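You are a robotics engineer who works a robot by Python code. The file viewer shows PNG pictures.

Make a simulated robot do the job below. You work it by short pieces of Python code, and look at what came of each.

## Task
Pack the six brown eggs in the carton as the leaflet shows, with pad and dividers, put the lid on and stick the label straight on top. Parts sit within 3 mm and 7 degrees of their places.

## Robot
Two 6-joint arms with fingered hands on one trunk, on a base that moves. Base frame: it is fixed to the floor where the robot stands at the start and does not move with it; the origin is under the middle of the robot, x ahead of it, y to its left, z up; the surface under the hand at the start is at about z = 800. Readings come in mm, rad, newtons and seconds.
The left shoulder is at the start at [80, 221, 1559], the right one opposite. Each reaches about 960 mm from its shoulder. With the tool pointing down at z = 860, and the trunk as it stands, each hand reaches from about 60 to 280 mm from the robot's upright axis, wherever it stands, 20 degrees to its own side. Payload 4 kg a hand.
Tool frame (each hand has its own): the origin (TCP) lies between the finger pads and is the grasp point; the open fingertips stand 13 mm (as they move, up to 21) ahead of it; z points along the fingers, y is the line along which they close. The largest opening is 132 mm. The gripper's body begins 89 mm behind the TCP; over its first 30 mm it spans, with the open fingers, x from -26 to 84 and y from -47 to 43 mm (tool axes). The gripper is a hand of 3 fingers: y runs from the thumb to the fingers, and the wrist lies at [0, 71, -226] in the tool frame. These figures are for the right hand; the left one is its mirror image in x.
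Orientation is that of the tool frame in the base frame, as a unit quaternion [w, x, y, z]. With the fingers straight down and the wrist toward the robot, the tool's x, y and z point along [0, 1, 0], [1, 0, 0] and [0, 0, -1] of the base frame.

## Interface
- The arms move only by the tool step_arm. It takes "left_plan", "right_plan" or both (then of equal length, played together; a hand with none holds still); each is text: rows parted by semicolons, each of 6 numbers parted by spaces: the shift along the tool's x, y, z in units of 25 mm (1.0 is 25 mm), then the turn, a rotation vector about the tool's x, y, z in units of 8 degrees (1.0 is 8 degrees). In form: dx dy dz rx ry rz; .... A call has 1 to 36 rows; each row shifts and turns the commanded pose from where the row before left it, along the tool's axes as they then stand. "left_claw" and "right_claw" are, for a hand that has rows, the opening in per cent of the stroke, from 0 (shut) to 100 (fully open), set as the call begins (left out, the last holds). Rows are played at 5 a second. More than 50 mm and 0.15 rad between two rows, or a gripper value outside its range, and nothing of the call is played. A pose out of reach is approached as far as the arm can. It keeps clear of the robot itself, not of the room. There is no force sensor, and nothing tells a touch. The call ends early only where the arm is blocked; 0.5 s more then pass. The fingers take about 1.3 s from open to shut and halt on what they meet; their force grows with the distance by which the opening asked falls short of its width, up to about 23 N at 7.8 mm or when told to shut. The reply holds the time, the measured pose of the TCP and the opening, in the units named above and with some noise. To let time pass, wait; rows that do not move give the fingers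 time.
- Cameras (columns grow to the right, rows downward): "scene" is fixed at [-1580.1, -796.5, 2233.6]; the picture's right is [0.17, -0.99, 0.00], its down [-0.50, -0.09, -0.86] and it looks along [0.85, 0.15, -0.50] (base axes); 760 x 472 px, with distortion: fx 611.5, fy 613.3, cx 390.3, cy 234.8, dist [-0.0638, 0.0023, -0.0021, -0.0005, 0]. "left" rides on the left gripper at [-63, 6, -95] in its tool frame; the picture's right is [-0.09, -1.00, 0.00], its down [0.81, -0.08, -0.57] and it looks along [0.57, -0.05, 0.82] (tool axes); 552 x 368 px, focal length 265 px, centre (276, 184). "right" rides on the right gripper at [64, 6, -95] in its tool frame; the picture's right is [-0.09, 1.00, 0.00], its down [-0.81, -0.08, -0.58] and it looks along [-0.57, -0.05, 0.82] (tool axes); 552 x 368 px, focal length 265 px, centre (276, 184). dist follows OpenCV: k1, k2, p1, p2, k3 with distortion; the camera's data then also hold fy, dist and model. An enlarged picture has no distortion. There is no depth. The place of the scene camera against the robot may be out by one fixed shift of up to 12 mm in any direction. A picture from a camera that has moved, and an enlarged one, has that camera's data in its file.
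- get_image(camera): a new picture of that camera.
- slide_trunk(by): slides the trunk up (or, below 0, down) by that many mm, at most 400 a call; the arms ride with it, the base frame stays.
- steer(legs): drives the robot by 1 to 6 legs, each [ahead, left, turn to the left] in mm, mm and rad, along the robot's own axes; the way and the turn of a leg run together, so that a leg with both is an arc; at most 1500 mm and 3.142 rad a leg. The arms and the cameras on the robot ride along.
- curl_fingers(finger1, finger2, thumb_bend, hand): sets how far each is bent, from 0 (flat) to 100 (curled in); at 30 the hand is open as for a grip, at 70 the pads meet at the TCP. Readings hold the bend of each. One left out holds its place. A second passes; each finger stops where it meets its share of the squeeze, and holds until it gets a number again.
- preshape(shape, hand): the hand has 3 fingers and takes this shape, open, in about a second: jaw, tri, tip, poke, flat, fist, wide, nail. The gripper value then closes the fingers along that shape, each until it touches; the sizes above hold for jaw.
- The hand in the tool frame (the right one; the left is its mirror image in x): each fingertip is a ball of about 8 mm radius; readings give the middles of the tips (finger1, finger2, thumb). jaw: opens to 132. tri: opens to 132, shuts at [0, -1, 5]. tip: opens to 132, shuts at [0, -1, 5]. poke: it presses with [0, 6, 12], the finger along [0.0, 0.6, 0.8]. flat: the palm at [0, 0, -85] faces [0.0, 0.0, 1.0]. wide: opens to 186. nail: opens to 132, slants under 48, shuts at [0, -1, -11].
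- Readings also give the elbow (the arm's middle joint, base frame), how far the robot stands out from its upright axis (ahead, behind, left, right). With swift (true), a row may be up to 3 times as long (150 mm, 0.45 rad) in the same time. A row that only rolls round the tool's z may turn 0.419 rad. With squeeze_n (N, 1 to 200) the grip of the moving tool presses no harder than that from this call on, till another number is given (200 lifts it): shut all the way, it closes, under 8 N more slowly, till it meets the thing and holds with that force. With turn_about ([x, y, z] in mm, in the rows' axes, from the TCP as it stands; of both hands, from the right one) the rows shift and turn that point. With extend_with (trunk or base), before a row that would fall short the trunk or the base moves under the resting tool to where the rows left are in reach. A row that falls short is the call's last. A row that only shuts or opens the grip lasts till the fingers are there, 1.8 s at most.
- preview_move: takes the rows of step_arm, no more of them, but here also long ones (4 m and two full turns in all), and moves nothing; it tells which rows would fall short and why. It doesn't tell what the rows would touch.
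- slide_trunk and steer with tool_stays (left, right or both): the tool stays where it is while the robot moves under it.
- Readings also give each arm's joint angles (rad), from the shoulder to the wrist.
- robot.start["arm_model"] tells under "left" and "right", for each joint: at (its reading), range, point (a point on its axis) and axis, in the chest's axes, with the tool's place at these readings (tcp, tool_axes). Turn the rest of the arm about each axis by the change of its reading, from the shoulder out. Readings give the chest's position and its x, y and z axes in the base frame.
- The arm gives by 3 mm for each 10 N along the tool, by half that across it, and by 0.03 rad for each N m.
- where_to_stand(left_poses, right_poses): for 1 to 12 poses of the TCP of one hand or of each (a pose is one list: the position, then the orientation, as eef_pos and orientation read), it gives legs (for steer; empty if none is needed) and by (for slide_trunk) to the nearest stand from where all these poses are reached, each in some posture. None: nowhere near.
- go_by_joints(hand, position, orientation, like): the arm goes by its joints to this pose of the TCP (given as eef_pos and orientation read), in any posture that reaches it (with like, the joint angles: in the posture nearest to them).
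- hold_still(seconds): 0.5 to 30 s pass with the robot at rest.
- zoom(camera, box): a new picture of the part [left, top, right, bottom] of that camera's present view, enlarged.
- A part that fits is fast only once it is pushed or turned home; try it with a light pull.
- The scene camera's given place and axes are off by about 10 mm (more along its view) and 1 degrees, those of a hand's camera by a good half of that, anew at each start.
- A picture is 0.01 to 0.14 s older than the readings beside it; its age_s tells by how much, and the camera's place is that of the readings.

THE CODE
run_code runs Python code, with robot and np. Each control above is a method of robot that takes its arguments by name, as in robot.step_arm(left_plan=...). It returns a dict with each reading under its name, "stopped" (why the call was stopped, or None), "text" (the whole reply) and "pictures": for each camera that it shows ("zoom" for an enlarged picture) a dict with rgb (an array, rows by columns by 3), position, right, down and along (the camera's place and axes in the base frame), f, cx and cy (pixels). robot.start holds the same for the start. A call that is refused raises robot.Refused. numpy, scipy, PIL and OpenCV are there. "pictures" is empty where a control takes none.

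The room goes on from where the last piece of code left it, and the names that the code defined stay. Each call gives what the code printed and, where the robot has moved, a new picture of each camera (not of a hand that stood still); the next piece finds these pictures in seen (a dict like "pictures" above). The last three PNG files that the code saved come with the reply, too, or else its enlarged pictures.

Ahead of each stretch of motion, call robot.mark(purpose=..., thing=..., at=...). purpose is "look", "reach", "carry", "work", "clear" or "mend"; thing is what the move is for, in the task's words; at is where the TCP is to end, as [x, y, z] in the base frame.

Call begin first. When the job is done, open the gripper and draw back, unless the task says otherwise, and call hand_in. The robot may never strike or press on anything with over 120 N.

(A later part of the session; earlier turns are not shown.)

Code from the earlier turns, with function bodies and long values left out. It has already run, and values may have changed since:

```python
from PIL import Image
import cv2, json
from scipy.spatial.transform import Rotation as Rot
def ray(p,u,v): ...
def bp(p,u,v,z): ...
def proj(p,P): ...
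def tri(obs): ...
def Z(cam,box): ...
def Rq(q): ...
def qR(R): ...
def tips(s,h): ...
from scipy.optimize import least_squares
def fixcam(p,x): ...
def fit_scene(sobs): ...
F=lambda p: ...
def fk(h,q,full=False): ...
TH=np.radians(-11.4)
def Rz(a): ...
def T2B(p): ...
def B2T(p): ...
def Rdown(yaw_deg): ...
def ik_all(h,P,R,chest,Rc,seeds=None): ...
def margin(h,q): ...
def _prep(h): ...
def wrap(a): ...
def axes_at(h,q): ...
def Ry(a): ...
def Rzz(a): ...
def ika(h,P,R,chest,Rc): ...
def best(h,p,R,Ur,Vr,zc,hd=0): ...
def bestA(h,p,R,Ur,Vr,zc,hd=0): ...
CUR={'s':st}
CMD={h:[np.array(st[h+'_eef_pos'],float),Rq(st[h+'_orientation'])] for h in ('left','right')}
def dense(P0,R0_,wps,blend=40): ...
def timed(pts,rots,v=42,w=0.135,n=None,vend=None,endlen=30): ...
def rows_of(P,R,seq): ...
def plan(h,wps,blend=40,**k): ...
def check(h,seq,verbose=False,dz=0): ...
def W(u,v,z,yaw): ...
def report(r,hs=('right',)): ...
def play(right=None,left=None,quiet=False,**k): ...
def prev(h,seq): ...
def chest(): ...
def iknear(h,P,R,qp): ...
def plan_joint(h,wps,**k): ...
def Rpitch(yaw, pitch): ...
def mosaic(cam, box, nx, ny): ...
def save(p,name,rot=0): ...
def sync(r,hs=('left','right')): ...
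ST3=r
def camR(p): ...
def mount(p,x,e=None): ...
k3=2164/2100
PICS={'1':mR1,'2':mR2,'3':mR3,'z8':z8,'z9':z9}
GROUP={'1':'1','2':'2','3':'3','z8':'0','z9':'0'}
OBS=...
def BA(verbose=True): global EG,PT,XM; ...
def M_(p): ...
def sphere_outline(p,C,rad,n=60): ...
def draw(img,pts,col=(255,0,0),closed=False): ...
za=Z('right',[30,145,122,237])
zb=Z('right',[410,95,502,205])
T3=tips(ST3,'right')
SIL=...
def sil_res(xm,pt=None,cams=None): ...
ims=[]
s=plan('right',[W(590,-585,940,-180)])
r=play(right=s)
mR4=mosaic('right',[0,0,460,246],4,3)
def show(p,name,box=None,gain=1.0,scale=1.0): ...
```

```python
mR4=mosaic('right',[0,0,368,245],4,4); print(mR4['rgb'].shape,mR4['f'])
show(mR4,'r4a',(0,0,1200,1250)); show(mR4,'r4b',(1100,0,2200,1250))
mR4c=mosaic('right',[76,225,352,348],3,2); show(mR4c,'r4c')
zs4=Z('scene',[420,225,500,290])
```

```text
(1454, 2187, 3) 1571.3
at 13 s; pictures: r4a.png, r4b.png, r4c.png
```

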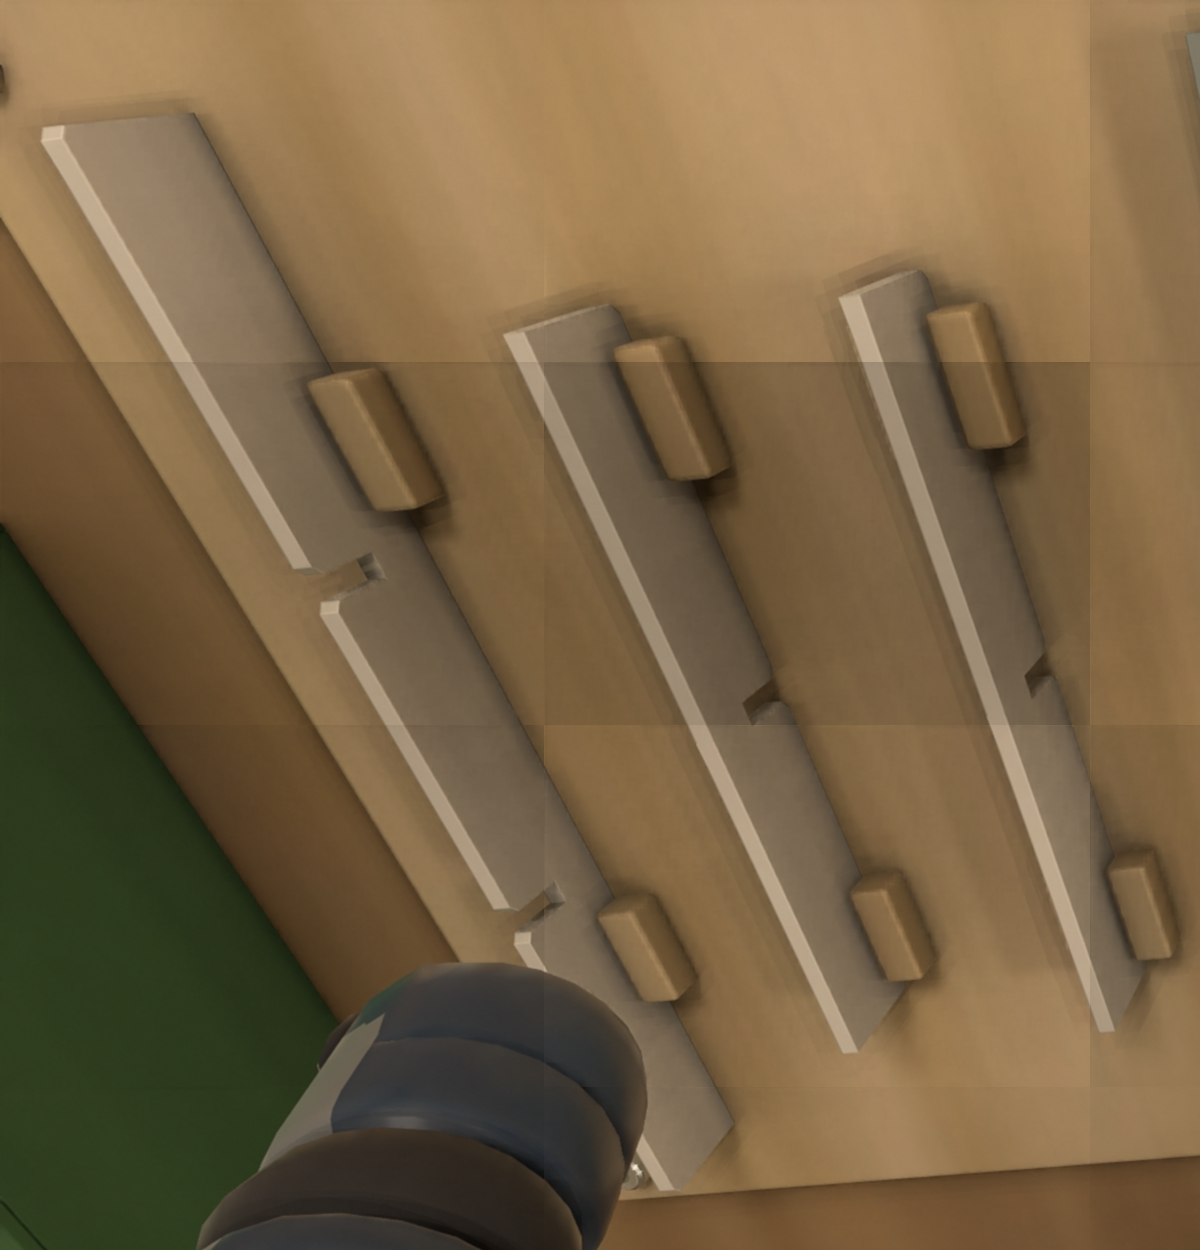

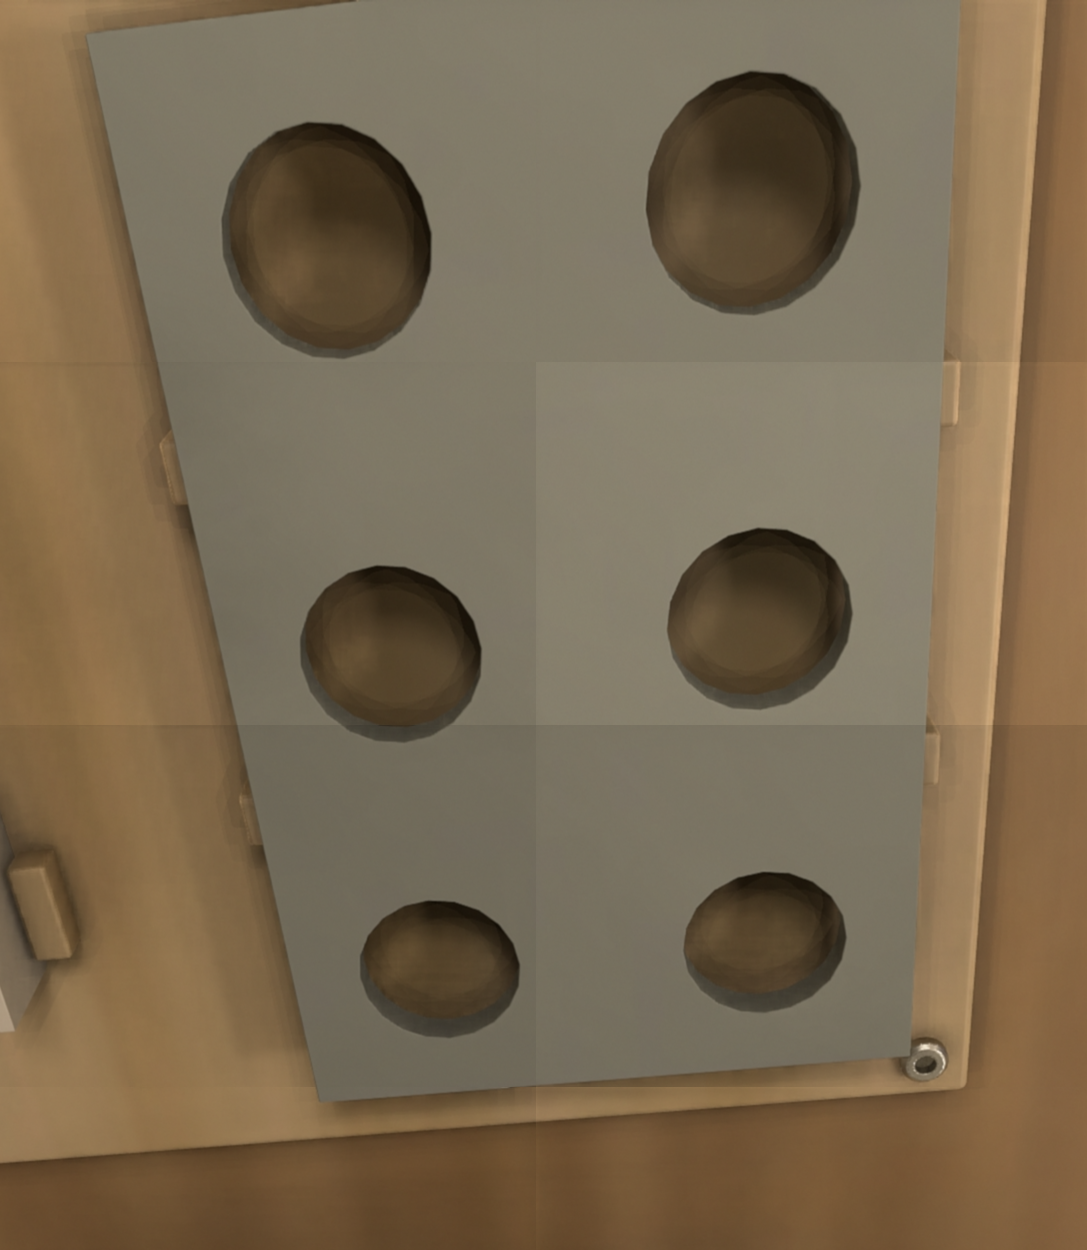

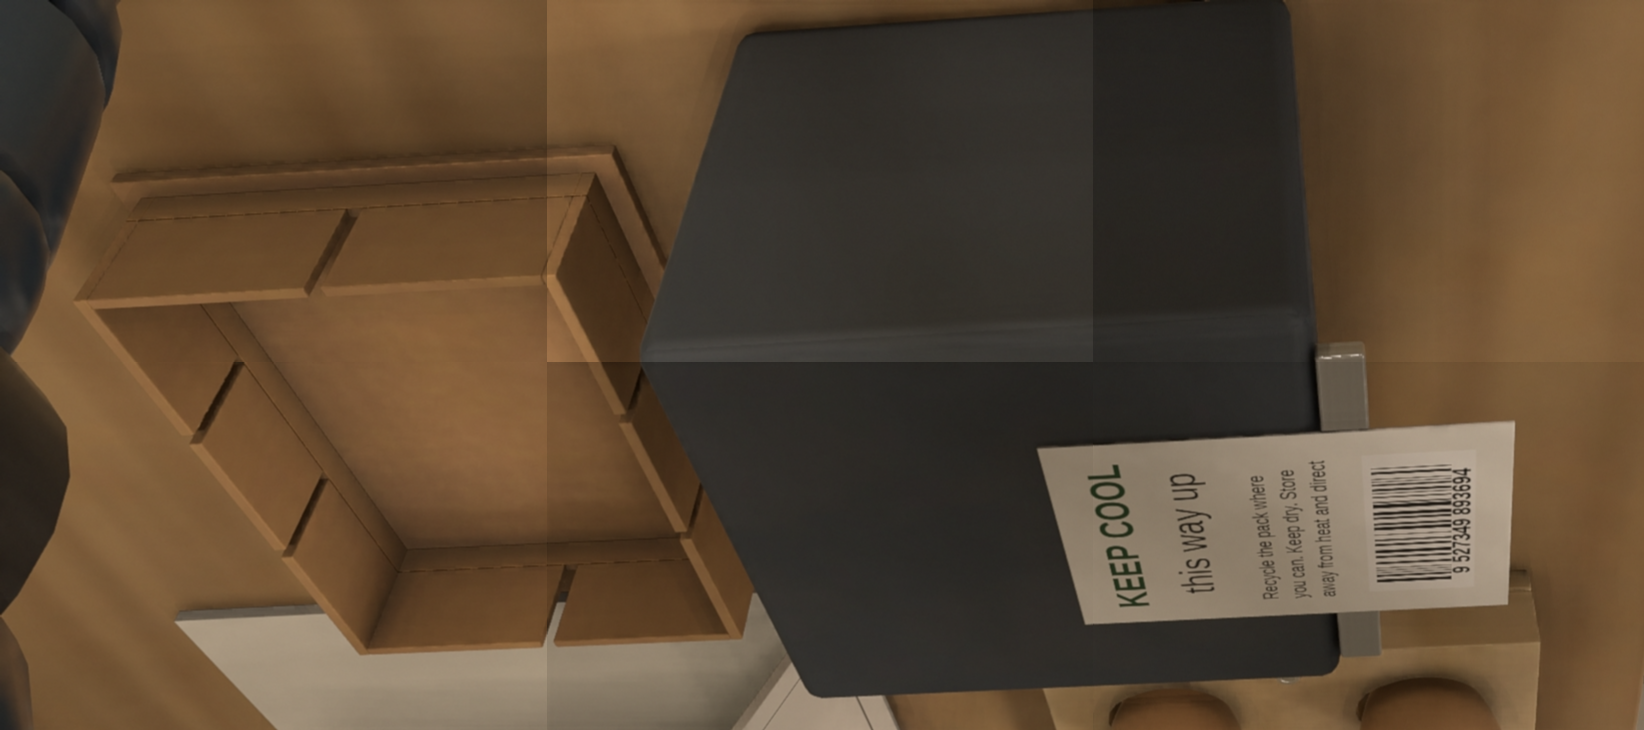

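```python
PICS['4']=mR4;PICS['4c']=mR4c;GROUP['4']='4';GROUP['4c']='4'
for n,uv in dict(cFR=(74,301),cFL=(361,654),cNL=(742,638),lFR=(1037,448),lFL=(1085,624),lNL=(1508,604),lNR=(1515,421),lfF=(175,620),fFR=(110,182),fNR=(612,154)).items(): OBS[n]['4c']=uv
OBS['padFL']['4']=(1419,1101);OBS['padNL']['4']=(2010,1057);OBS['bs2']['4']=(2026,1060)
OBS['dLL']={'2':(476,168),'3':tuple(np.array((533,233))*k3),'4':(667,1189)}
OBS['d2L']={'2':(674,15),'3':tuple(np.array((795,31))*k3),'4':(851,1052)}
OBS['d3L']={'2':(888,8),'3':tuple(np.array((1084,20))*k3),'4':(1107,1031)}
BA()
def C_(k): return mount(PICS[k],XM,EG[GROUP[k]])
def bpT(p,u,v,z): return B2T(bp(p,u,v,z))
c=C_('4'); zp=(PT['padFL'][2]+PT['padNL'][2])/2
print('pad',[bpT(c,u+1100,v,zp) for u,v in [(87,35),(319,1101),(910,1057),(959,2)]])
for hole in [[(222,230),(431,245),(315,122),(335,358)],[(646,200),(860,185),(760,71),(745,315)],[(300,650),(481,655),(385,566),(397,742)],[(668,622),(852,612),(765,528),(755,709)],[(360,966),(520,966),(436,901),(445,1037)],[(684,945),(846,937),(772,872),(760,1012)]]:
    P=np.array([bpT(c,u+1100,v,zp)[:2] for u,v in hole]); s=least_squares(lambda x:np.linalg.norm(P-x[:2],axis=1)-x[2],[*P.mean(0),10]); print('hole',s.x)
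zd=np.mean([PT[k][2] for k in('dLL','d2L','d3L')]); print(zd)
print('long',[bpT(c,u,v,zd) for u,v in [(41,129),(63,126),(302,568),(330,602),(501,908),(523,933),(667,1189)]])
print('x2',[bpT(c,u,v,zd) for u,v in [(504,335),(524,332),(851,1052)]]);print('x3',[bpT(c,u,v,zd) for u,v in [(839,297),(860,292),(1107,1031)]])
c3=C_('3'); zc=np.mean([PT[k][2] for k in('cNR','cNL','cFL','cFR')]); print(zc)
for n,uv in dict(innerFR=(224,899),innerNR=(722,891),innerNL=(773,1406),innerFL=(388,1409),slotRa=(461,889),slotRb=(480,888),slotLa=(573,1410),slotLb=(586,1410),sF1a=(278,1091),sF1b=(282,1104),sF2a=(333,1262),sF2b=(337,1273),sN1a=(748,1084),sN1b=(750,1097),sN2a=(765,1256),sN2b=(766,1267)).items(): print(n,bpT(c3,uv[0]*k3,uv[1]*k3,zc))
```

```text
mount deg [-0.5   0.36 -0.25] mm [ 2.35  1.44 13.37] sd [0.13 0.11 0.11] [0.57 0.53 0.69]
0 [ 0.04 -0.04  0.08] [ 0.24  0.03 -0.14]
1 [-0.02 -0.04 -0.04] [-0.18 -0.42  0.17]
2 [ 0.08  0.03 -0.  ] [ 0.01  0.98 -0.34]
3 [-0.03  0.08 -0.01] [-0.01 -0.03 -0.13]
4 [ 0.04 -0.06  0.01] [-0.03 -0.08  0.75]
cNR [ 730.19 -389.1   830.64] {'1': 0.2, '2': 0.2, '3': 0.6, 'z9': 0.7}
cNL [ 730.13 -241.83  831.55] {'1': 0.5, '2': 0.4, '3': 1.2, '4c': 0.5}
cFL [ 829.19 -242.36  831.48] {'1': 0.5, '2': 0.4, '3': 0.9, '4c': 0.8}
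cFR [ 829.65 -389.05  830.84] {'2': 0.4, '3': 1.0, 'z9': 0.5, '4c': 0.6}
lFR [ 629.33 -397.63  877.94] {'1': 0.5, '2': 0.2, '3': 0.7, 'z8': 0.6, '4c': 0.2}
lFL [ 628.6  -337.97  878.13] {'1': 0.2, '2': 0.8, '3': 0.2, 'z8': 0.7, '4c': 0.7}
lNL [ 549.18 -338.92  878.36] {'1': 0.6, '2': 0.7, 'z8': 0.5, '4c': 0.2}
lNR [ 549.81 -398.49  878.03] {'1': 1.1, '2': 0.7, 'z8': 1.2, '4c': 1.0}
s1 [ 594.57 -195.68  824.65] {'1': 0.2, '2': 1.2, '3': 0.3, 'z8': 1.1}
s2 [592.66 -16.07 826.61] {'1': 0.3, '2': 0.3}
bs1 [ 773.48 -487.31  810.99] {'2': 0.2, '3': 0.2, 'z9': 0.1}
bs2 [ 531.25 -490.09  810.51] {'2': 0.3, '3': 0.3, '4': 0.1}
epFR [ 661.97 -202.18  821.96] {'1': 0.3, '2': 1.1, '3': 1.0, 'z8': 0.2}
epNR [ 527.25 -204.16  823.06] {'1': 0.6, '2': 0.3, '3': 0.4}
lfF [ 906.63 -212.08  805.28] {'1': 0.6, '2': 0.5, '3': 0.2, '4c': 0.4}
fFR [ 834.64 -394.06  804.7 ] {'2': 0.4, '3': 0.5, '4c': 0.2}
fNR [ 725.27 -394.05  805.26] {'1': 0.3, '2': 1.2, '3': 0.5, '4c': 0.2}
fNL [ 725.51 -236.91  805.07] {'1': 0.7, 'z9': 0.6}
padFL [ 629.29 -500.04  824.05] {'2': 0.5, '3': 0.3, '4': 0.6}
padNL [ 537.29 -501.22  824.98] {'2': 0.8, '3': 1.0, '4': 0.5}
lfC [ 715.67 -214.09  808.63] {'1': 0.8, '2': 0.9, '3': 1.5, 'z9': 0.4}
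dLL [ 752.29 -495.49  827.21] {'2': 0.3, '3': 0.5, '4': 0.4}
d2L [ 712.36 -519.36  827.89] {'2': 1.1, '3': 0.3, '4': 0.5}
d3L [ 672.77 -519.82  828.05] {'2': 0.9, '3': 0.5, '4': 0.5}
pad [array([ 630.51, -640.05,  824.51]), array([ 629.25, -500.44,  824.51]), array([ 537.13, -500.81,  824.51]), array([ 538.93, -635.07,  824.51])]
hole [ 608.5  -618.45   11.78]
hole [ 560.56 -618.96   11.85]
hole [ 608.   -570.46   11.79]
hole [ 559.96 -571.     11.82]
hole [ 607.39 -522.43   11.81]
hole [ 559.4  -522.87   11.83]
827.7180067348316
long [array([ 753.8 , -642.35,  827.72]), array([ 751.28, -642.41,  827.72]), array([ 752.97, -595.55,  827.72]), array([ 751.92, -591.2 ,  827.72]), array([ 752.56, -547.46,  827.72]), array([ 751.48, -543.28,  827.72]), array([ 751.88, -495.93,  827.72])]
x2 [array([ 714.71, -618.79,  827.72]), array([ 712.28, -618.89,  827.72]), array([ 712.43, -519.2 ,  827.72])]
x3 [array([ 675.09, -619.31,  827.72]), array([ 672.54, -619.61,  827.72]), array([ 672.87, -519.56,  827.72])]
831.1276376400074
innerFR [ 826.84 -386.46  831.13]
innerNR [ 733.27 -386.39  831.13]
innerNL [ 732.95 -243.33  831.13]
innerFL [ 826.45 -244.1   831.13]
slotRa [ 781.99 -387.75  831.13]
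slotRb [ 778.4  -387.9   831.13]
slotLa [ 781.62 -242.85  831.13]
slotLb [ 778.46 -242.79  831.13]
sF1a [ 828.3  -341.19  831.13]
sF1b [ 828.34 -337.82  831.13]
sF2a [ 828.31 -293.07  831.13]
sF2b [ 828.21 -289.67  831.13]
sN1a [ 731.76 -341.12  831.13]
sN1b [ 731.59 -337.77  831.13]
sN2a [ 731.53 -293.02  831.13]
sN2b [ 731.53 -289.64  831.13]
at 13 s; pictures: none, as the robot has not moved
```

```python
ps=np.array([np.r_[g['position'],g['along']*1000] for g in [robot.get_image(camera='right')['pictures']['right'] for i in range(6)]]); print(ps)
robot.mark(purpose='reach',thing='pad',at=list(map(float,T2B([586,-576,826]))))
r=robot.curl_fingers(finger2=60,thumb_bend=60,hand='right'); print(r['text']); report(r)
```

```text
[[ 444.3 -753.4 1033.9  165.1  550.  -818.6]
 [ 444.3 -753.4 1033.9  165.1  550.  -818.6]
 [ 444.3 -753.4 1033.9  165.1  550.  -818.6]
 [ 444.3 -753.4 1033.9  165.1  550.  -818.6]
 [ 444.3 -753.4 1033.9  165.1  550.  -818.6]
 [ 444.3 -753.4 1033.9  165.1  550.  -818.6]]
time_s: 14.3
left_eef_pos: [686.2, 32.4, 1010.5]
left_orientation: [0.494, 0.856, 0.133, 0.076]
left_gripper_width: 131.7
left_shape: jaw
left_bend: [30.0, 30.0, 30.0]
left_fingertips: [[-12.3, 73.8, 5.4], [11.9, 74.0, 5.3], [-0.5, -74.5, 4.3]]
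left_joint angles: [0.279, -0.271, 0.0, 2.231, 0.356, -1.864, -1.23]
left_elbow: [308.9, 157.6, 1088.9]
right_eef_pos: [463.7, -691.7, 940.0]
right_orientation: [-0.001, -0.634, 0.773, -0.001]
right_gripper_width: 86.5
right_shape: fingers
right_bend: [30.0, 54.0, 60.0]
right_fingertips: [[12.1, 74.1, 4.8], [-12.2, 33.9, 9.2], [0.0, -27.2, 5.1]]
right_joint angles: [1.117, 0.124, 0.0, 1.77, 0.616, -1.543, 2.122]
right_elbow: [306.2, -353.4, 1095.7]
trunk travel left (down, up): [-711.0, 129.0]
robot x, y, heading: [250.3, -38.3, -0.195]
stands out: [456.0, 290.0, 348.0, 689.0]
chest position: [251.7, -39.4, 1461.9]
chest axes: [[0.9811, -0.1937, -0.0011], [0.1937, 0.9811, 0.0008], [0.0009, -0.001, 1.0]]
right T [ 591.27 -586.4   940.  ] err [ 1.27 -1.4  -0.  ] rot err deg [-0.16 -0.02  0.12] w 86.5 q [1.117, 0.124, 0.0, 1.77, 0.616, -1.543, 2.122]
t 14.3 stopped None chest z 1461.9
at 14 s; pictures: scene, right
```

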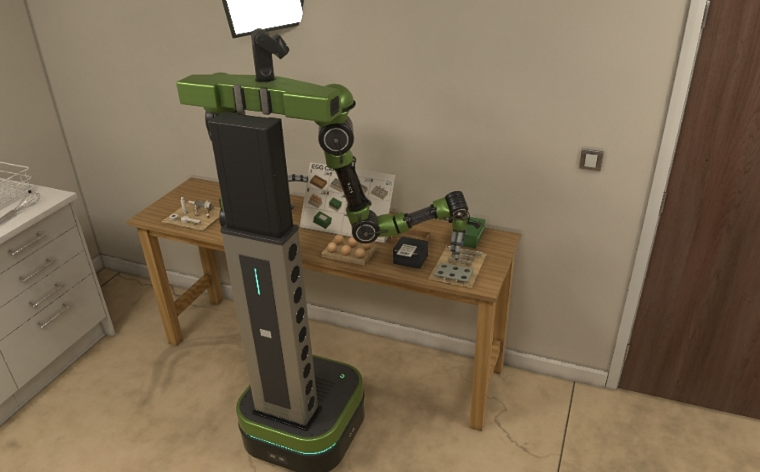

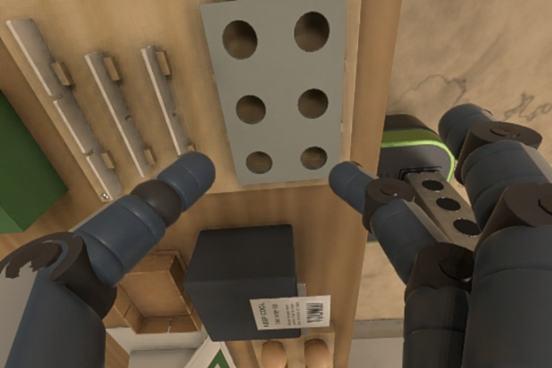

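```python
g=robot.get_image(camera='right'); print(g.keys()); print(g['text'])
zt=mosaic('right',[120,120,396,243],3,2)
im=np.clip(zt['rgb']*1.4,0,255).astype(np.uint8)
for t in tips(r,'right'): draw(im,sphere_outline(M_(zt),t,8),(0,255,0))
show(im,'tips'); ST4b=r
zs=Z('scene',[430,205,490,265])
```

```text
dict_keys(['stopped', 'text', 'taken', 'pictures'])
taken
at 14 s; pictures: tips.png
```

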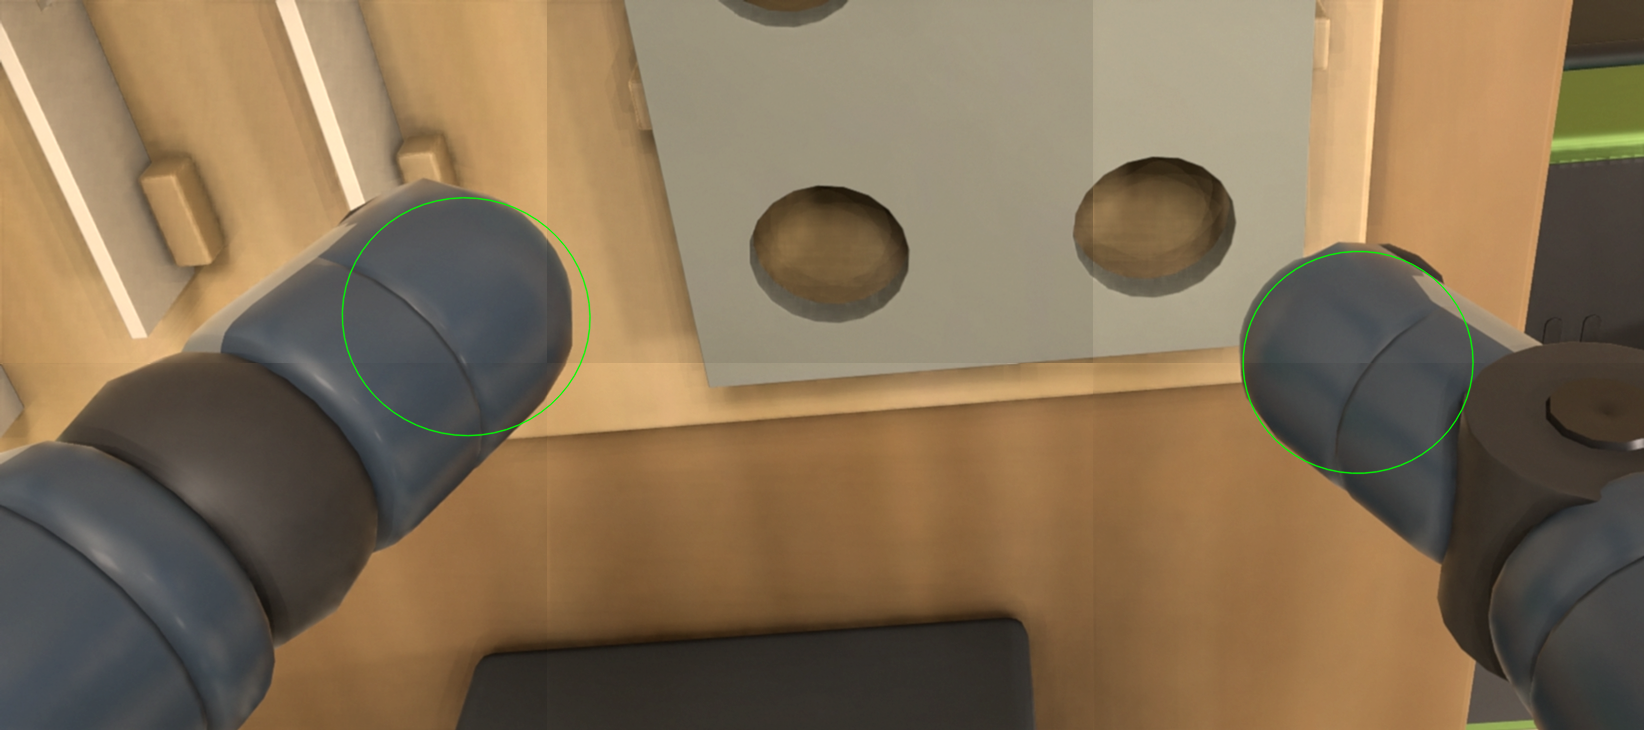

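```python
r=robot.curl_fingers(finger2=62,thumb_bend=62,hand='right'); print(r['right_bend'],r['right_fingertips']); report(r)
```

```text
[30.0, 62.0, 62.0] [[12.1, 74.1, 4.8], [-12.4, 22.0, 5.6], [0.0, -21.0, 4.1]]
right T [ 591.27 -586.4   939.9 ] err [ 1.27 -1.4  -0.1 ] rot err deg [-0.16 -0.02  0.12] w 82.0 q [1.117, 0.124, 0.0, 1.77, 0.616, -1.543, 2.122]
t 15.2 stopped None chest z 1461.9
at 15 s; pictures: scene, right
```

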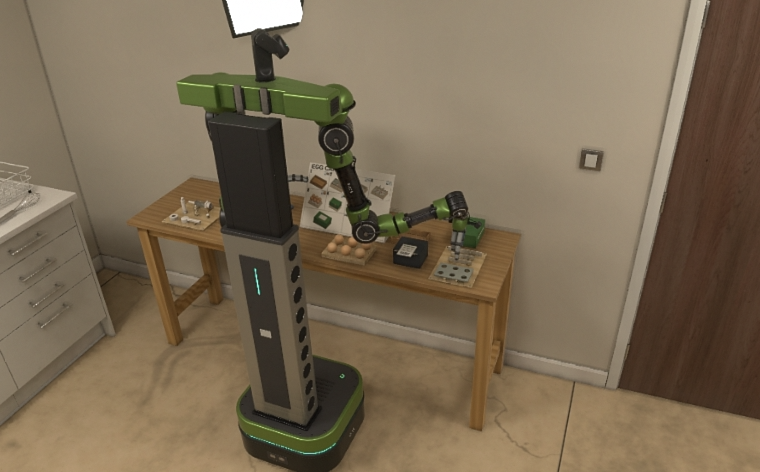

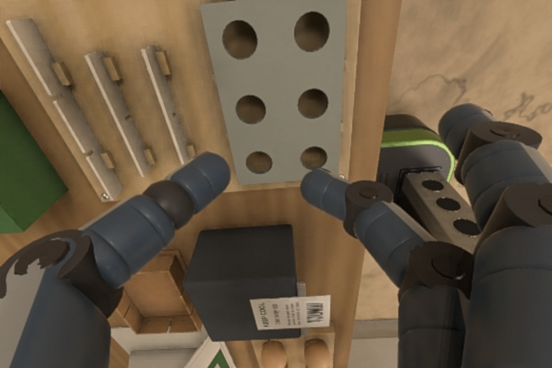

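```python
def resync(h='right'):
    s=CUR['s']; CMD[h]=[np.array(s[h+'_eef_pos'],float),Rq(s[h+'_orientation'])]
def go(wps,h='right',claw=None,v=42,w=0.135,vend=None,endlen=30,blend=40,n=None,**k):
    resync(h); s=plan(h,wps,blend=blend,v=v,w=w,vend=vend,endlen=endlen,n=n); check(h,s)
    if claw is not None: k[h+'_claw']=float(claw)
    return play(**{h:s},**k)
def at_point(Pt,R,off): return (T2B(Pt)-R@np.array(off,float),R)
def mark(p,t,w): robot.mark(purpose=p,thing=t,at=[float(x) for x in (w[0] if isinstance(w,tuple) else w)])
Rp=Rdown(-162.0); offp=[-6.2,0.5,4.85]
mark('reach','pad',at_point([584,-570.7,821.5],Rp,offp))
r=go([at_point([584,-570.7,870],Rp,offp),at_point([584,-570.7,840],Rp,offp)],vend=15,endlen=10,blend=20); ST5=r
mR5=mosaic('right',[92,0,460,306],4,5); show(mR5,'r5',scale=0.7); print(mR5['rgb'].shape)
zs5=Z('scene',[425,235,495,290]); save(zs5,'zs5')
print([B2T(t) for t in tips(r,'right')])
```

```text
right 6 rows; min margin 0.44 max step 0.14 end q [ 1.12  0.14  0.    1.46  0.69 -1.51  1.7 ]
right T [ 586.19 -575.39  845.6 ] err [-0.2   1.06  0.75] rot err deg [ 0.3  -0.17  0.05] w 82.0 q [1.133, 0.134, 0.0, 1.482, 0.696, -1.524, 1.702]
t 16.8 stopped None chest z 1461.9
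(1816, 2190, 3)
[array([ 519.5 , -609.82,  840.42]), array([ 561.45, -570.38,  839.95]), array([ 606.17, -568.86,  841.59])]
at 17 s; pictures: scene, right, r5.png, zs5.png
```

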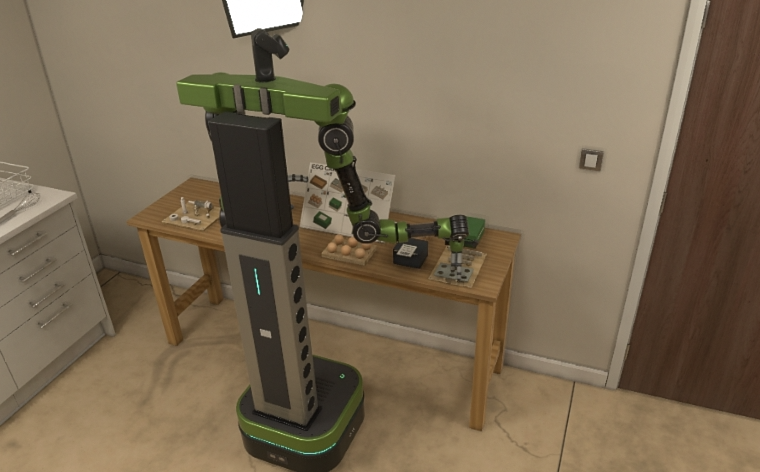

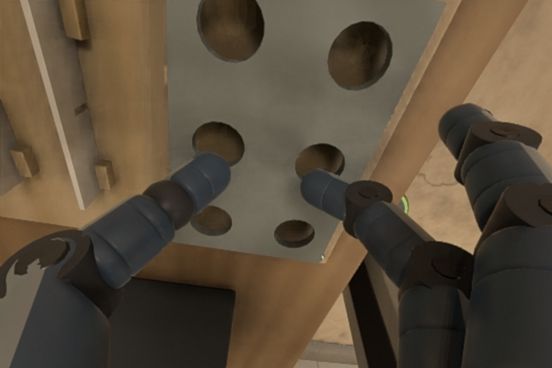

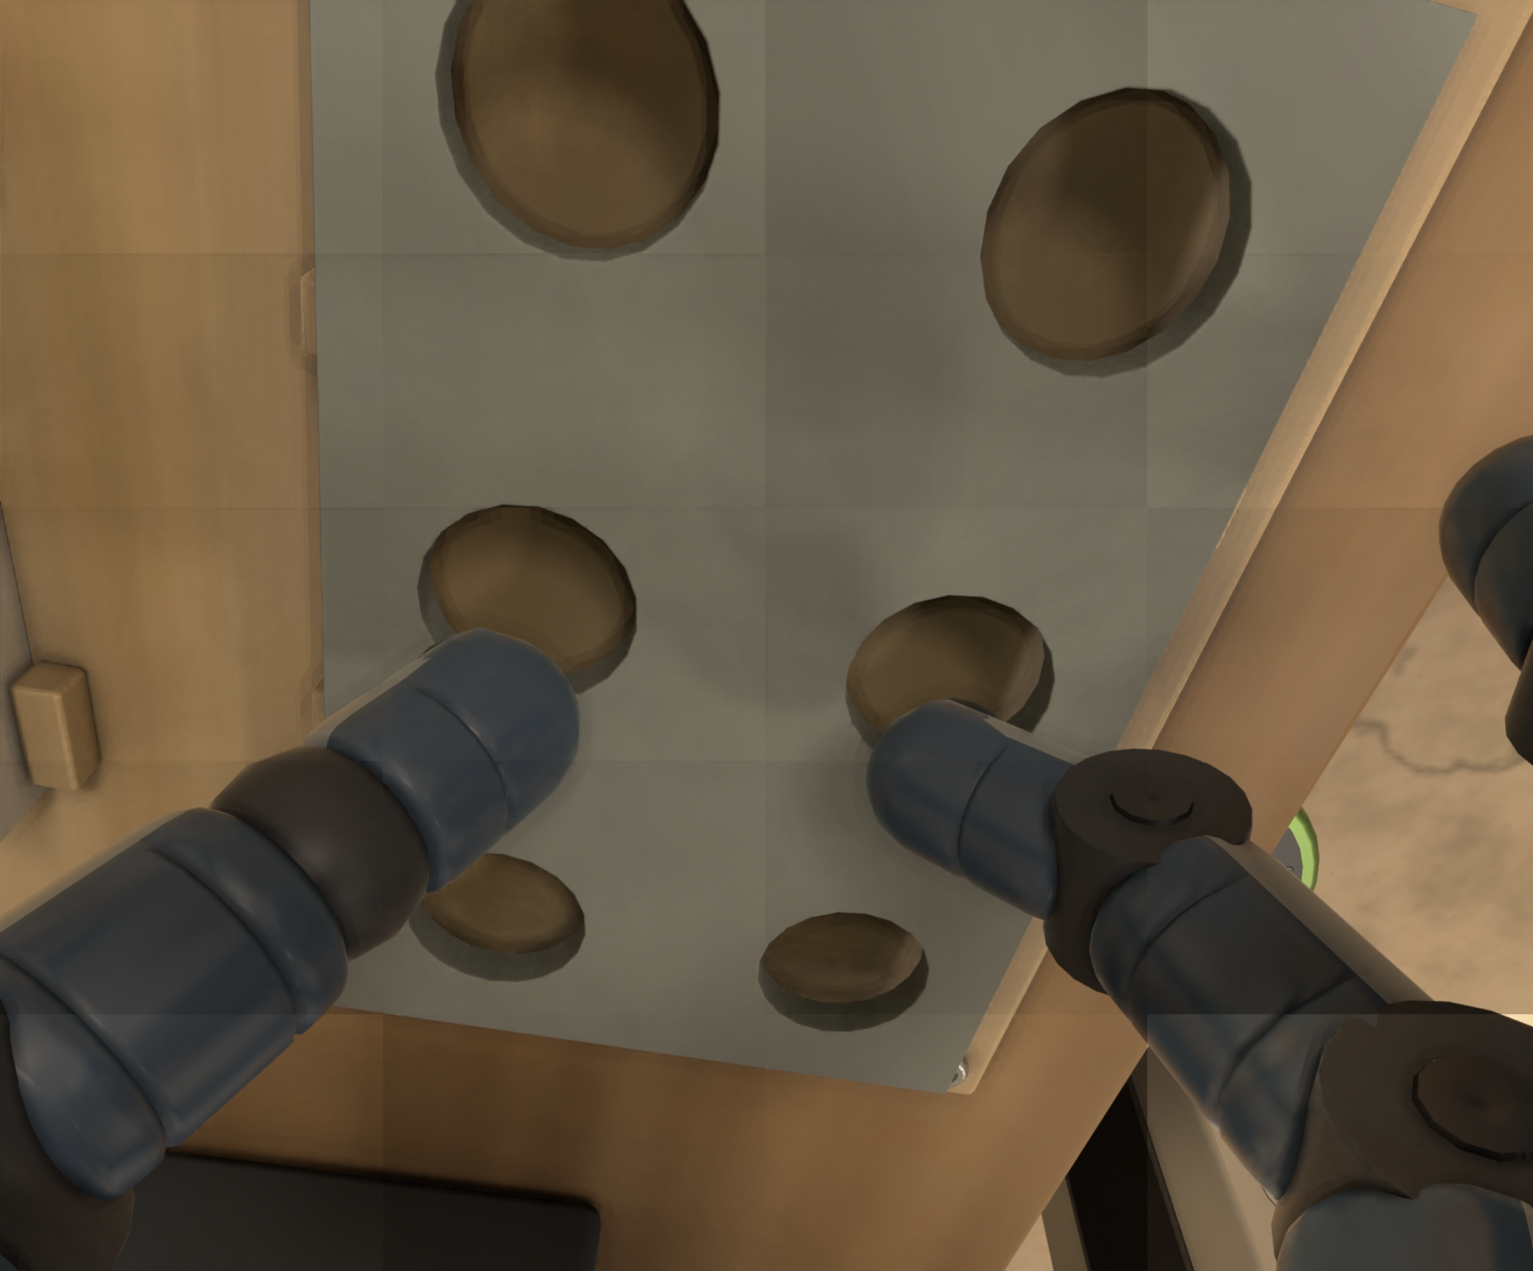

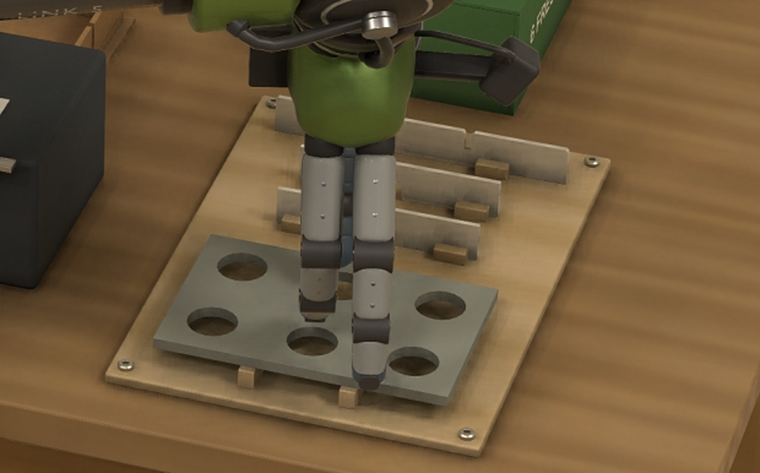

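```python
c5=M_(mR5)
def toTool(s,P,h='right'): return Rq(s[h+'_orientation']).T@(np.array(P)-np.array(s[h+'_eef_pos']))
def ray_tool(s,p,u,v,h='right'):
    o,d=ray(p,u,v); return toTool(s,o,h),Rq(s[h+'_orientation']).T@d
for n,(u,v,x) in dict(thumbtip=(497,715,0),thumbjoint=(318,852,0),f2joint=(1152,800,-2)).items():
    o,d=ray_tool(ST5,c5,u/.7,v/.7); print(n,o+d*(x-o[0])/d[0])
def pose_T(x):  # x: U,V,z, rotvec(deg, table axes)
    return T2B(x[:3]), Rz(TH)@Rot.from_rotvec(np.radians(x[3:6])).as_matrix()
def fit_pts(cam,items,x0,free=(0,1,2,3,4,5),prior=None):
    # items: ('p',X,uv) point, ('l',A,B,uv) uv on the line AB, ('c',centre,r,uv) uv on a horizontal circle
    x0=np.array(x0,float);free=list(free)
    def f(y):
        x=x0.copy();x[free]=y;P,R=pose_T(x);r=[]
        for it in items:
            cm=cam
            if isinstance(it[0],dict): cm=it[0];it=it[1:]
            if it[0]=='p': r+=list(proj(cm,P+R@np.array(it[1],float))-it[2])
            elif it[0]=='l':
                a,b=proj(cm,P+R@np.array(it[1],float)),proj(cm,P+R@np.array(it[2],float));n=np.array([b[1]-a[1],a[0]-b[0]]);r.append(n@(np.array(it[3])-a)/np.linalg.norm(n))
            else:
                o,d=ray(cm,*it[3]);o=R.T@(o-P);d=R.T@d;t=(it[1][2]-o[2])/d[2];q=o+d*t;r.append((np.linalg.norm(q[:2]-np.array(it[1][:2]))-it[2])*cm['f']/t*0.8)
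        if prior is not None: r+=list((x-x0)[free]/np.array(prior,float)[free])
        return np.array(r)
    s=least_squares(f,x0[free]);x=x0.copy();x[free]=s.x
    print('pose',x,'rms px %.1f'%np.sqrt(np.mean(s.fun**2)),'max %.1f'%np.abs(s.fun).max()); return x
S=lambda u,v:(u/.7,v/.7)
PADH=lambda i,j:(24*i,48*j,0)
it=[('p',(-46,70,0),S(947,1093)),('p',(-46,-70,0),S(1477,14)),('l',(46,70,0),(46,-70,0),S(310,20)),('l',(46,70,0),(46,-70,0),S(323,680)),('l',(46,70,0),(-46,70,0),S(400,1016))]
for hh,uvs in {(1,-1):[(436,80),(719,105),(595,260)],(-1,-1):[(1140,87),(981,255),(1251,200),(1090,376)],(1,0):[(419,590),(515,505),(636,610)],(-1,0):[(846,692),(965,595),(1053,675)],(1,1):[(584,918),(515,981)],(-1,1):[(759,972),(928,968),(850,912),(840,1029)]}.items():
    it+=[('c',PADH(*hh),11.85,S(*uv)) for uv in uvs]
xp=fit_pts(c5,it,[584,-570.7,824.5,0,0,0.66])
for u,v in [(840,1003),(515,954)]:
    o,d=ray(c5,*S(u,v)); o2,d2=ray(c5,*S(u,v+26.5)); P=bp(c5,*S(u,v+26.5),xp[2]); t=np.linalg.norm((P-o)[:2])/np.linalg.norm(d[:2]); print('thick',P[2]-(o+d*t)[2])
```

```text
thumbtip [  0.   -21.31   5.15]
thumbjoint [  0.   -32.66 -14.23]
f2joint [ -2.    36.75 -12.74]
pose [ 582.76 -571.42  822.81   -0.      0.04    0.76] rms px 0.9 max 2.1
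thick 5.052260956823375
thick 4.863013175062292
at 17 s; pictures: none, as the robot has not moved
```

```python
r=go([at_point([582.8,-571.4,820.7],Rp,offp)],v=10); ST6=r
print([B2T(t) for t in tips(r,'right')])
m6=mosaic('right',[150,100,426,284],3,3); show(m6,'r6',scale=0.7,gain=1.3)
```

```text
right 4 rows; min margin 0.50 max step 0.03 end q [ 1.13  0.15  0.    1.4   0.7  -1.47  1.66]
right T [ 584.65 -578.35  826.8 ] err [-0.54 -1.21  1.25] rot err deg [-0.14  0.21 -0.11] w 82.0 q [1.134, 0.138, 0.0, 1.419, 0.691, -1.478, 1.658]
t 18.0 stopped None chest z 1461.9
[array([ 517.83, -612.63,  822.33]), array([ 559.88, -573.32,  821.28]), array([ 604.62, -571.91,  822.61])]
at 18 s; pictures: scene, right, r6.png
```

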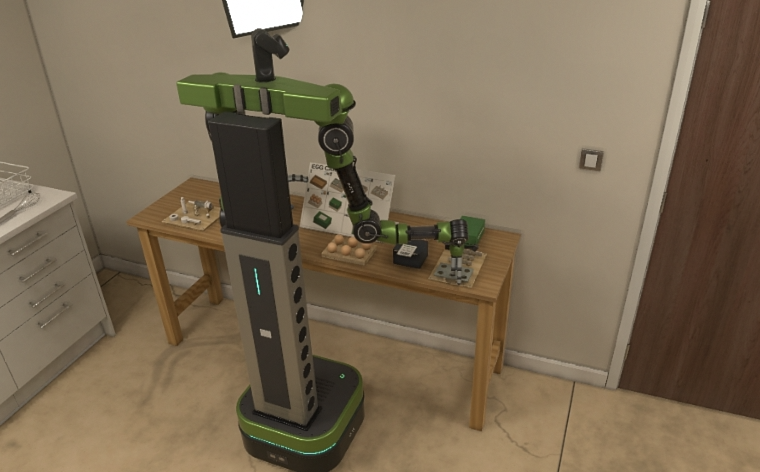

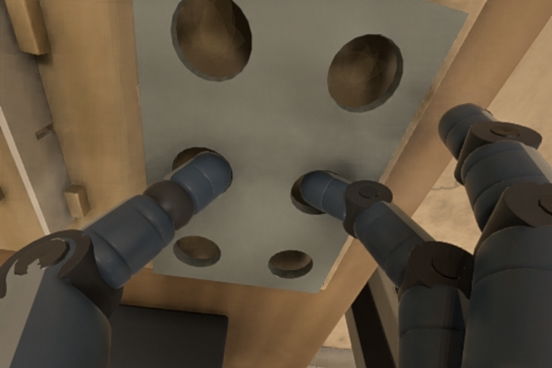

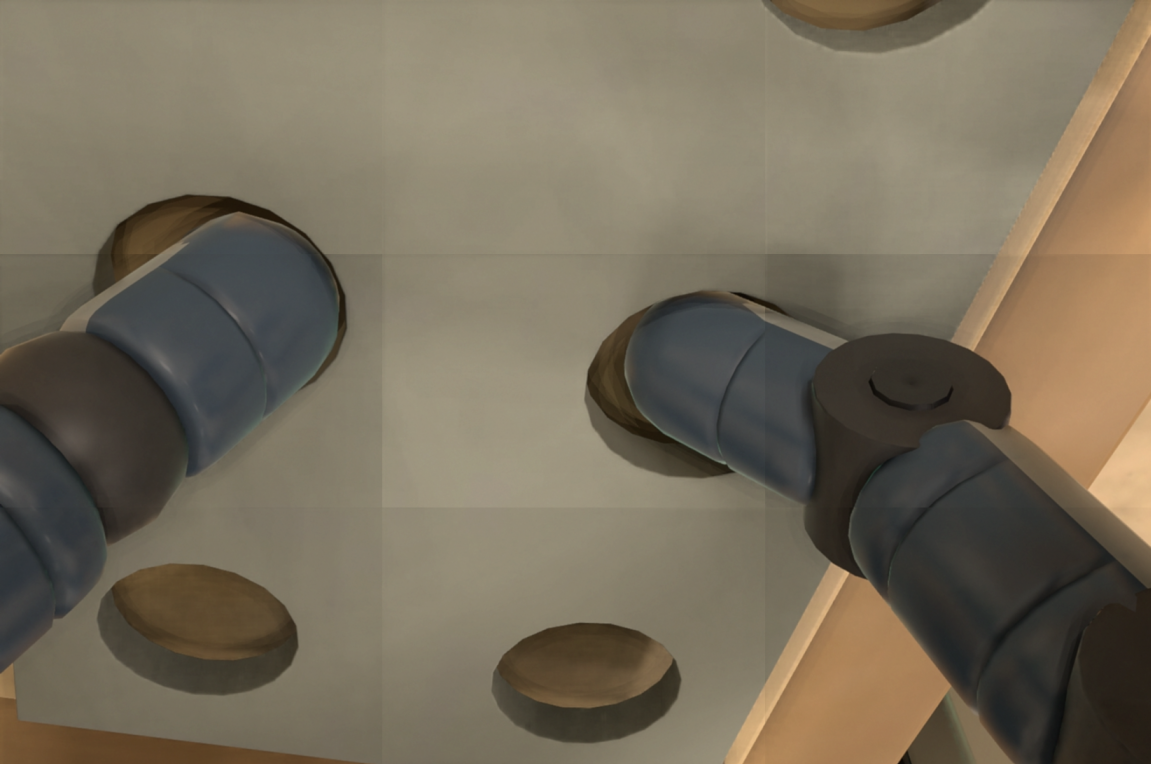

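```python
print(r['right_fingertips'],r['right_bend'])
r=go([at_point([582.8,-571.9,820.2],Rp,offp)],v=10)
print(r['right_fingertips'],[B2T(t) for t in tips(r,'right')])
if tips(r,'right')[2][2]<822:
    r=robot.curl_fingers(finger2=66,thumb_bend=66,hand='right'); print(r['right_bend'],r['right_fingertips']); report(r)
ST7=r
m6=mosaic('right',[150,100,426,284],3,3); show(m6,'r6',scale=0.7,gain=1.3)
```

```text
[[12.1, 74.1, 4.8], [-12.4, 22.0, 5.6], [0.0, -21.0, 4.1]] [30.0, 62.0, 62.0]
right 1 rows; min margin 0.54 max step 0.02 end q [ 1.13  0.15  0.    1.4   0.7  -1.47  1.66]
right T [ 584.06 -580.    824.2 ] err [-1.13 -2.36 -0.85] rot err deg [-0.3   0.17 -0.11] w 82.0 q [1.134, 0.138, 0.0, 1.414, 0.691, -1.471, 1.655]
t 18.5 stopped None chest z 1461.9
[[12.1, 74.1, 4.8], [-12.0, 21.5, 5.6], [0.0, -21.0, 4.1]] [array([ 517.25, -614.29,  819.78]), array([ 559.9 , -575.21,  818.65]), array([ 604.04, -573.57,  820.01])]
[30.0, 63.0, 66.0] [[12.1, 74.1, 4.8], [-11.7, 18.4, 7.1], [-0.3, -15.7, 4.3]]
right T [ 583.85 -579.94  824.2 ] err [-1.34 -2.3  -0.85] rot err deg [-0.04  0.16  0.05] w 74.9 q [1.136, 0.14, 0.0, 1.412, 0.693, -1.473, 1.653]
t 20.0 stopped None chest z 1461.9
at 20 s; pictures: scene, right, r6.png
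```

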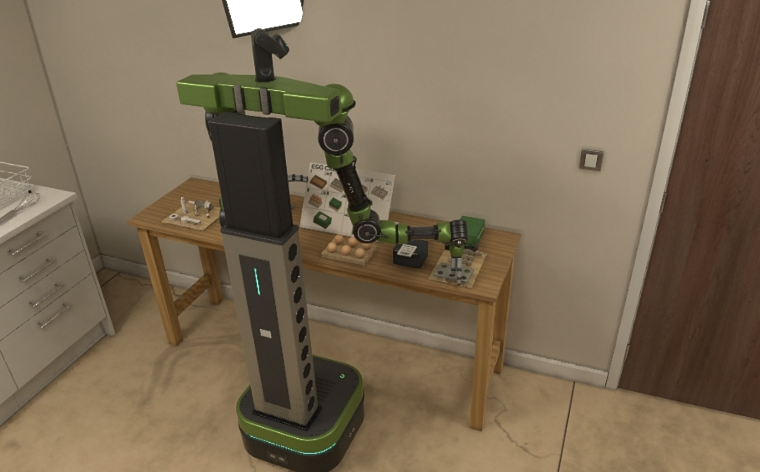

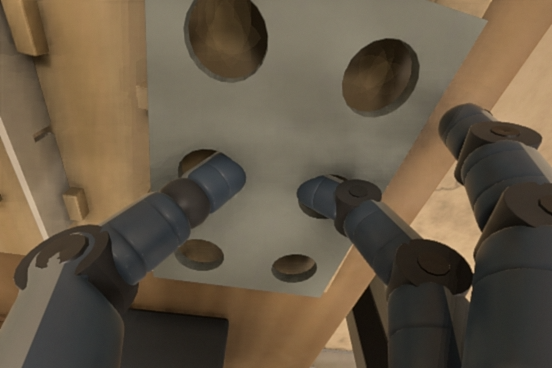

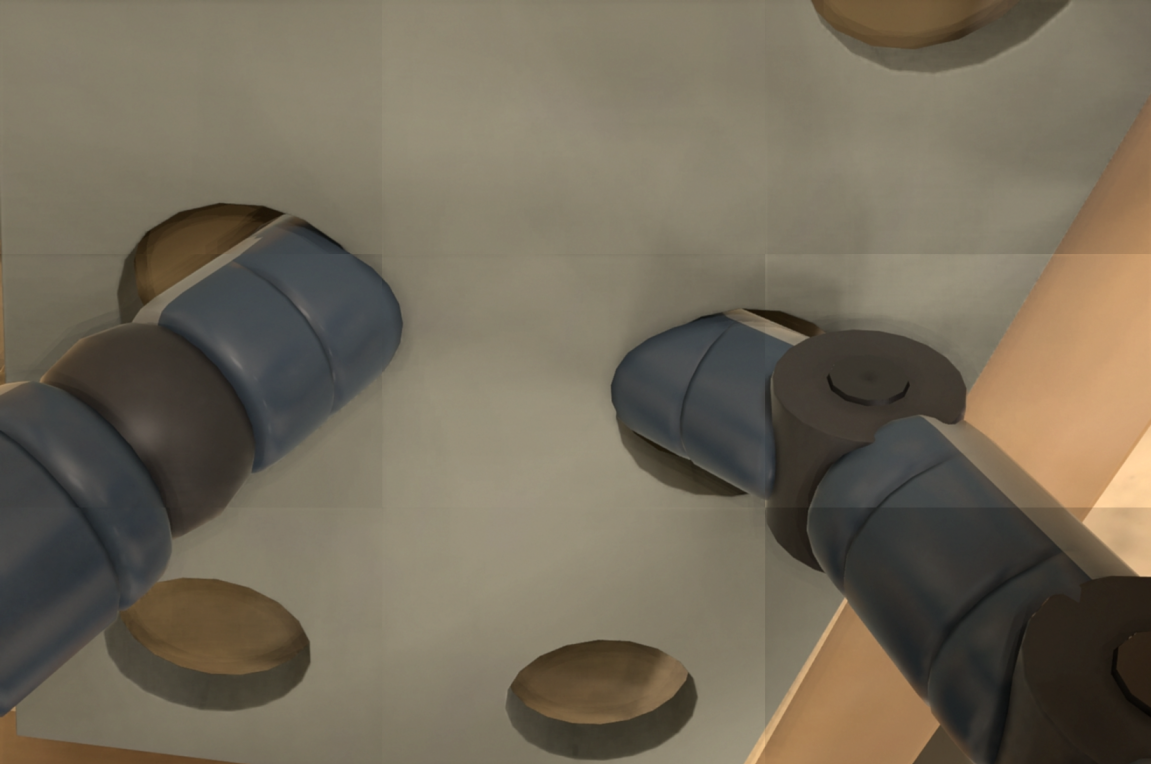

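```python
offp=[-5.8,1.2,5.5]
wc=at_point([779.9,-315.3,845],Rp,offp)
mark('carry','pad',at_point([779.9,-315.3,814],Rp,offp))
r=go([at_point([582.5,-574,850],Rp,offp),at_point([600,-565,895],Rp,offp)],v=25,blend=15); ST8=r
print(r['right_fingertips'],r['right_bend'])
m8=mosaic('right',[138,0,506,306],4,5); show(m8,'r8',scale=0.7,gain=1.2)
zs=Z('scene',[415,215,505,285]); save(zs,'zs')
```

```text
right 5 rows; min margin 0.40 max step 0.07 end q [ 1.08  0.15  0.    1.62  0.69 -1.61  1.83]
right T [ 603.52 -568.73  901.4 ] err [0.59 1.42 0.9 ] rot err deg [-0.06 -0.1  -0.11] w 74.3 q [1.087, 0.133, 0.0, 1.646, 0.688, -1.616, 1.834]
t 21.4 stopped None chest z 1461.9
[[12.1, 74.1, 4.8], [-11.7, 18.4, 7.1], [0.1, -15.0, 2.7]] [30.0, 63.0, 66.0]
at 21 s; pictures: scene, right, r8.png, zs.png
```

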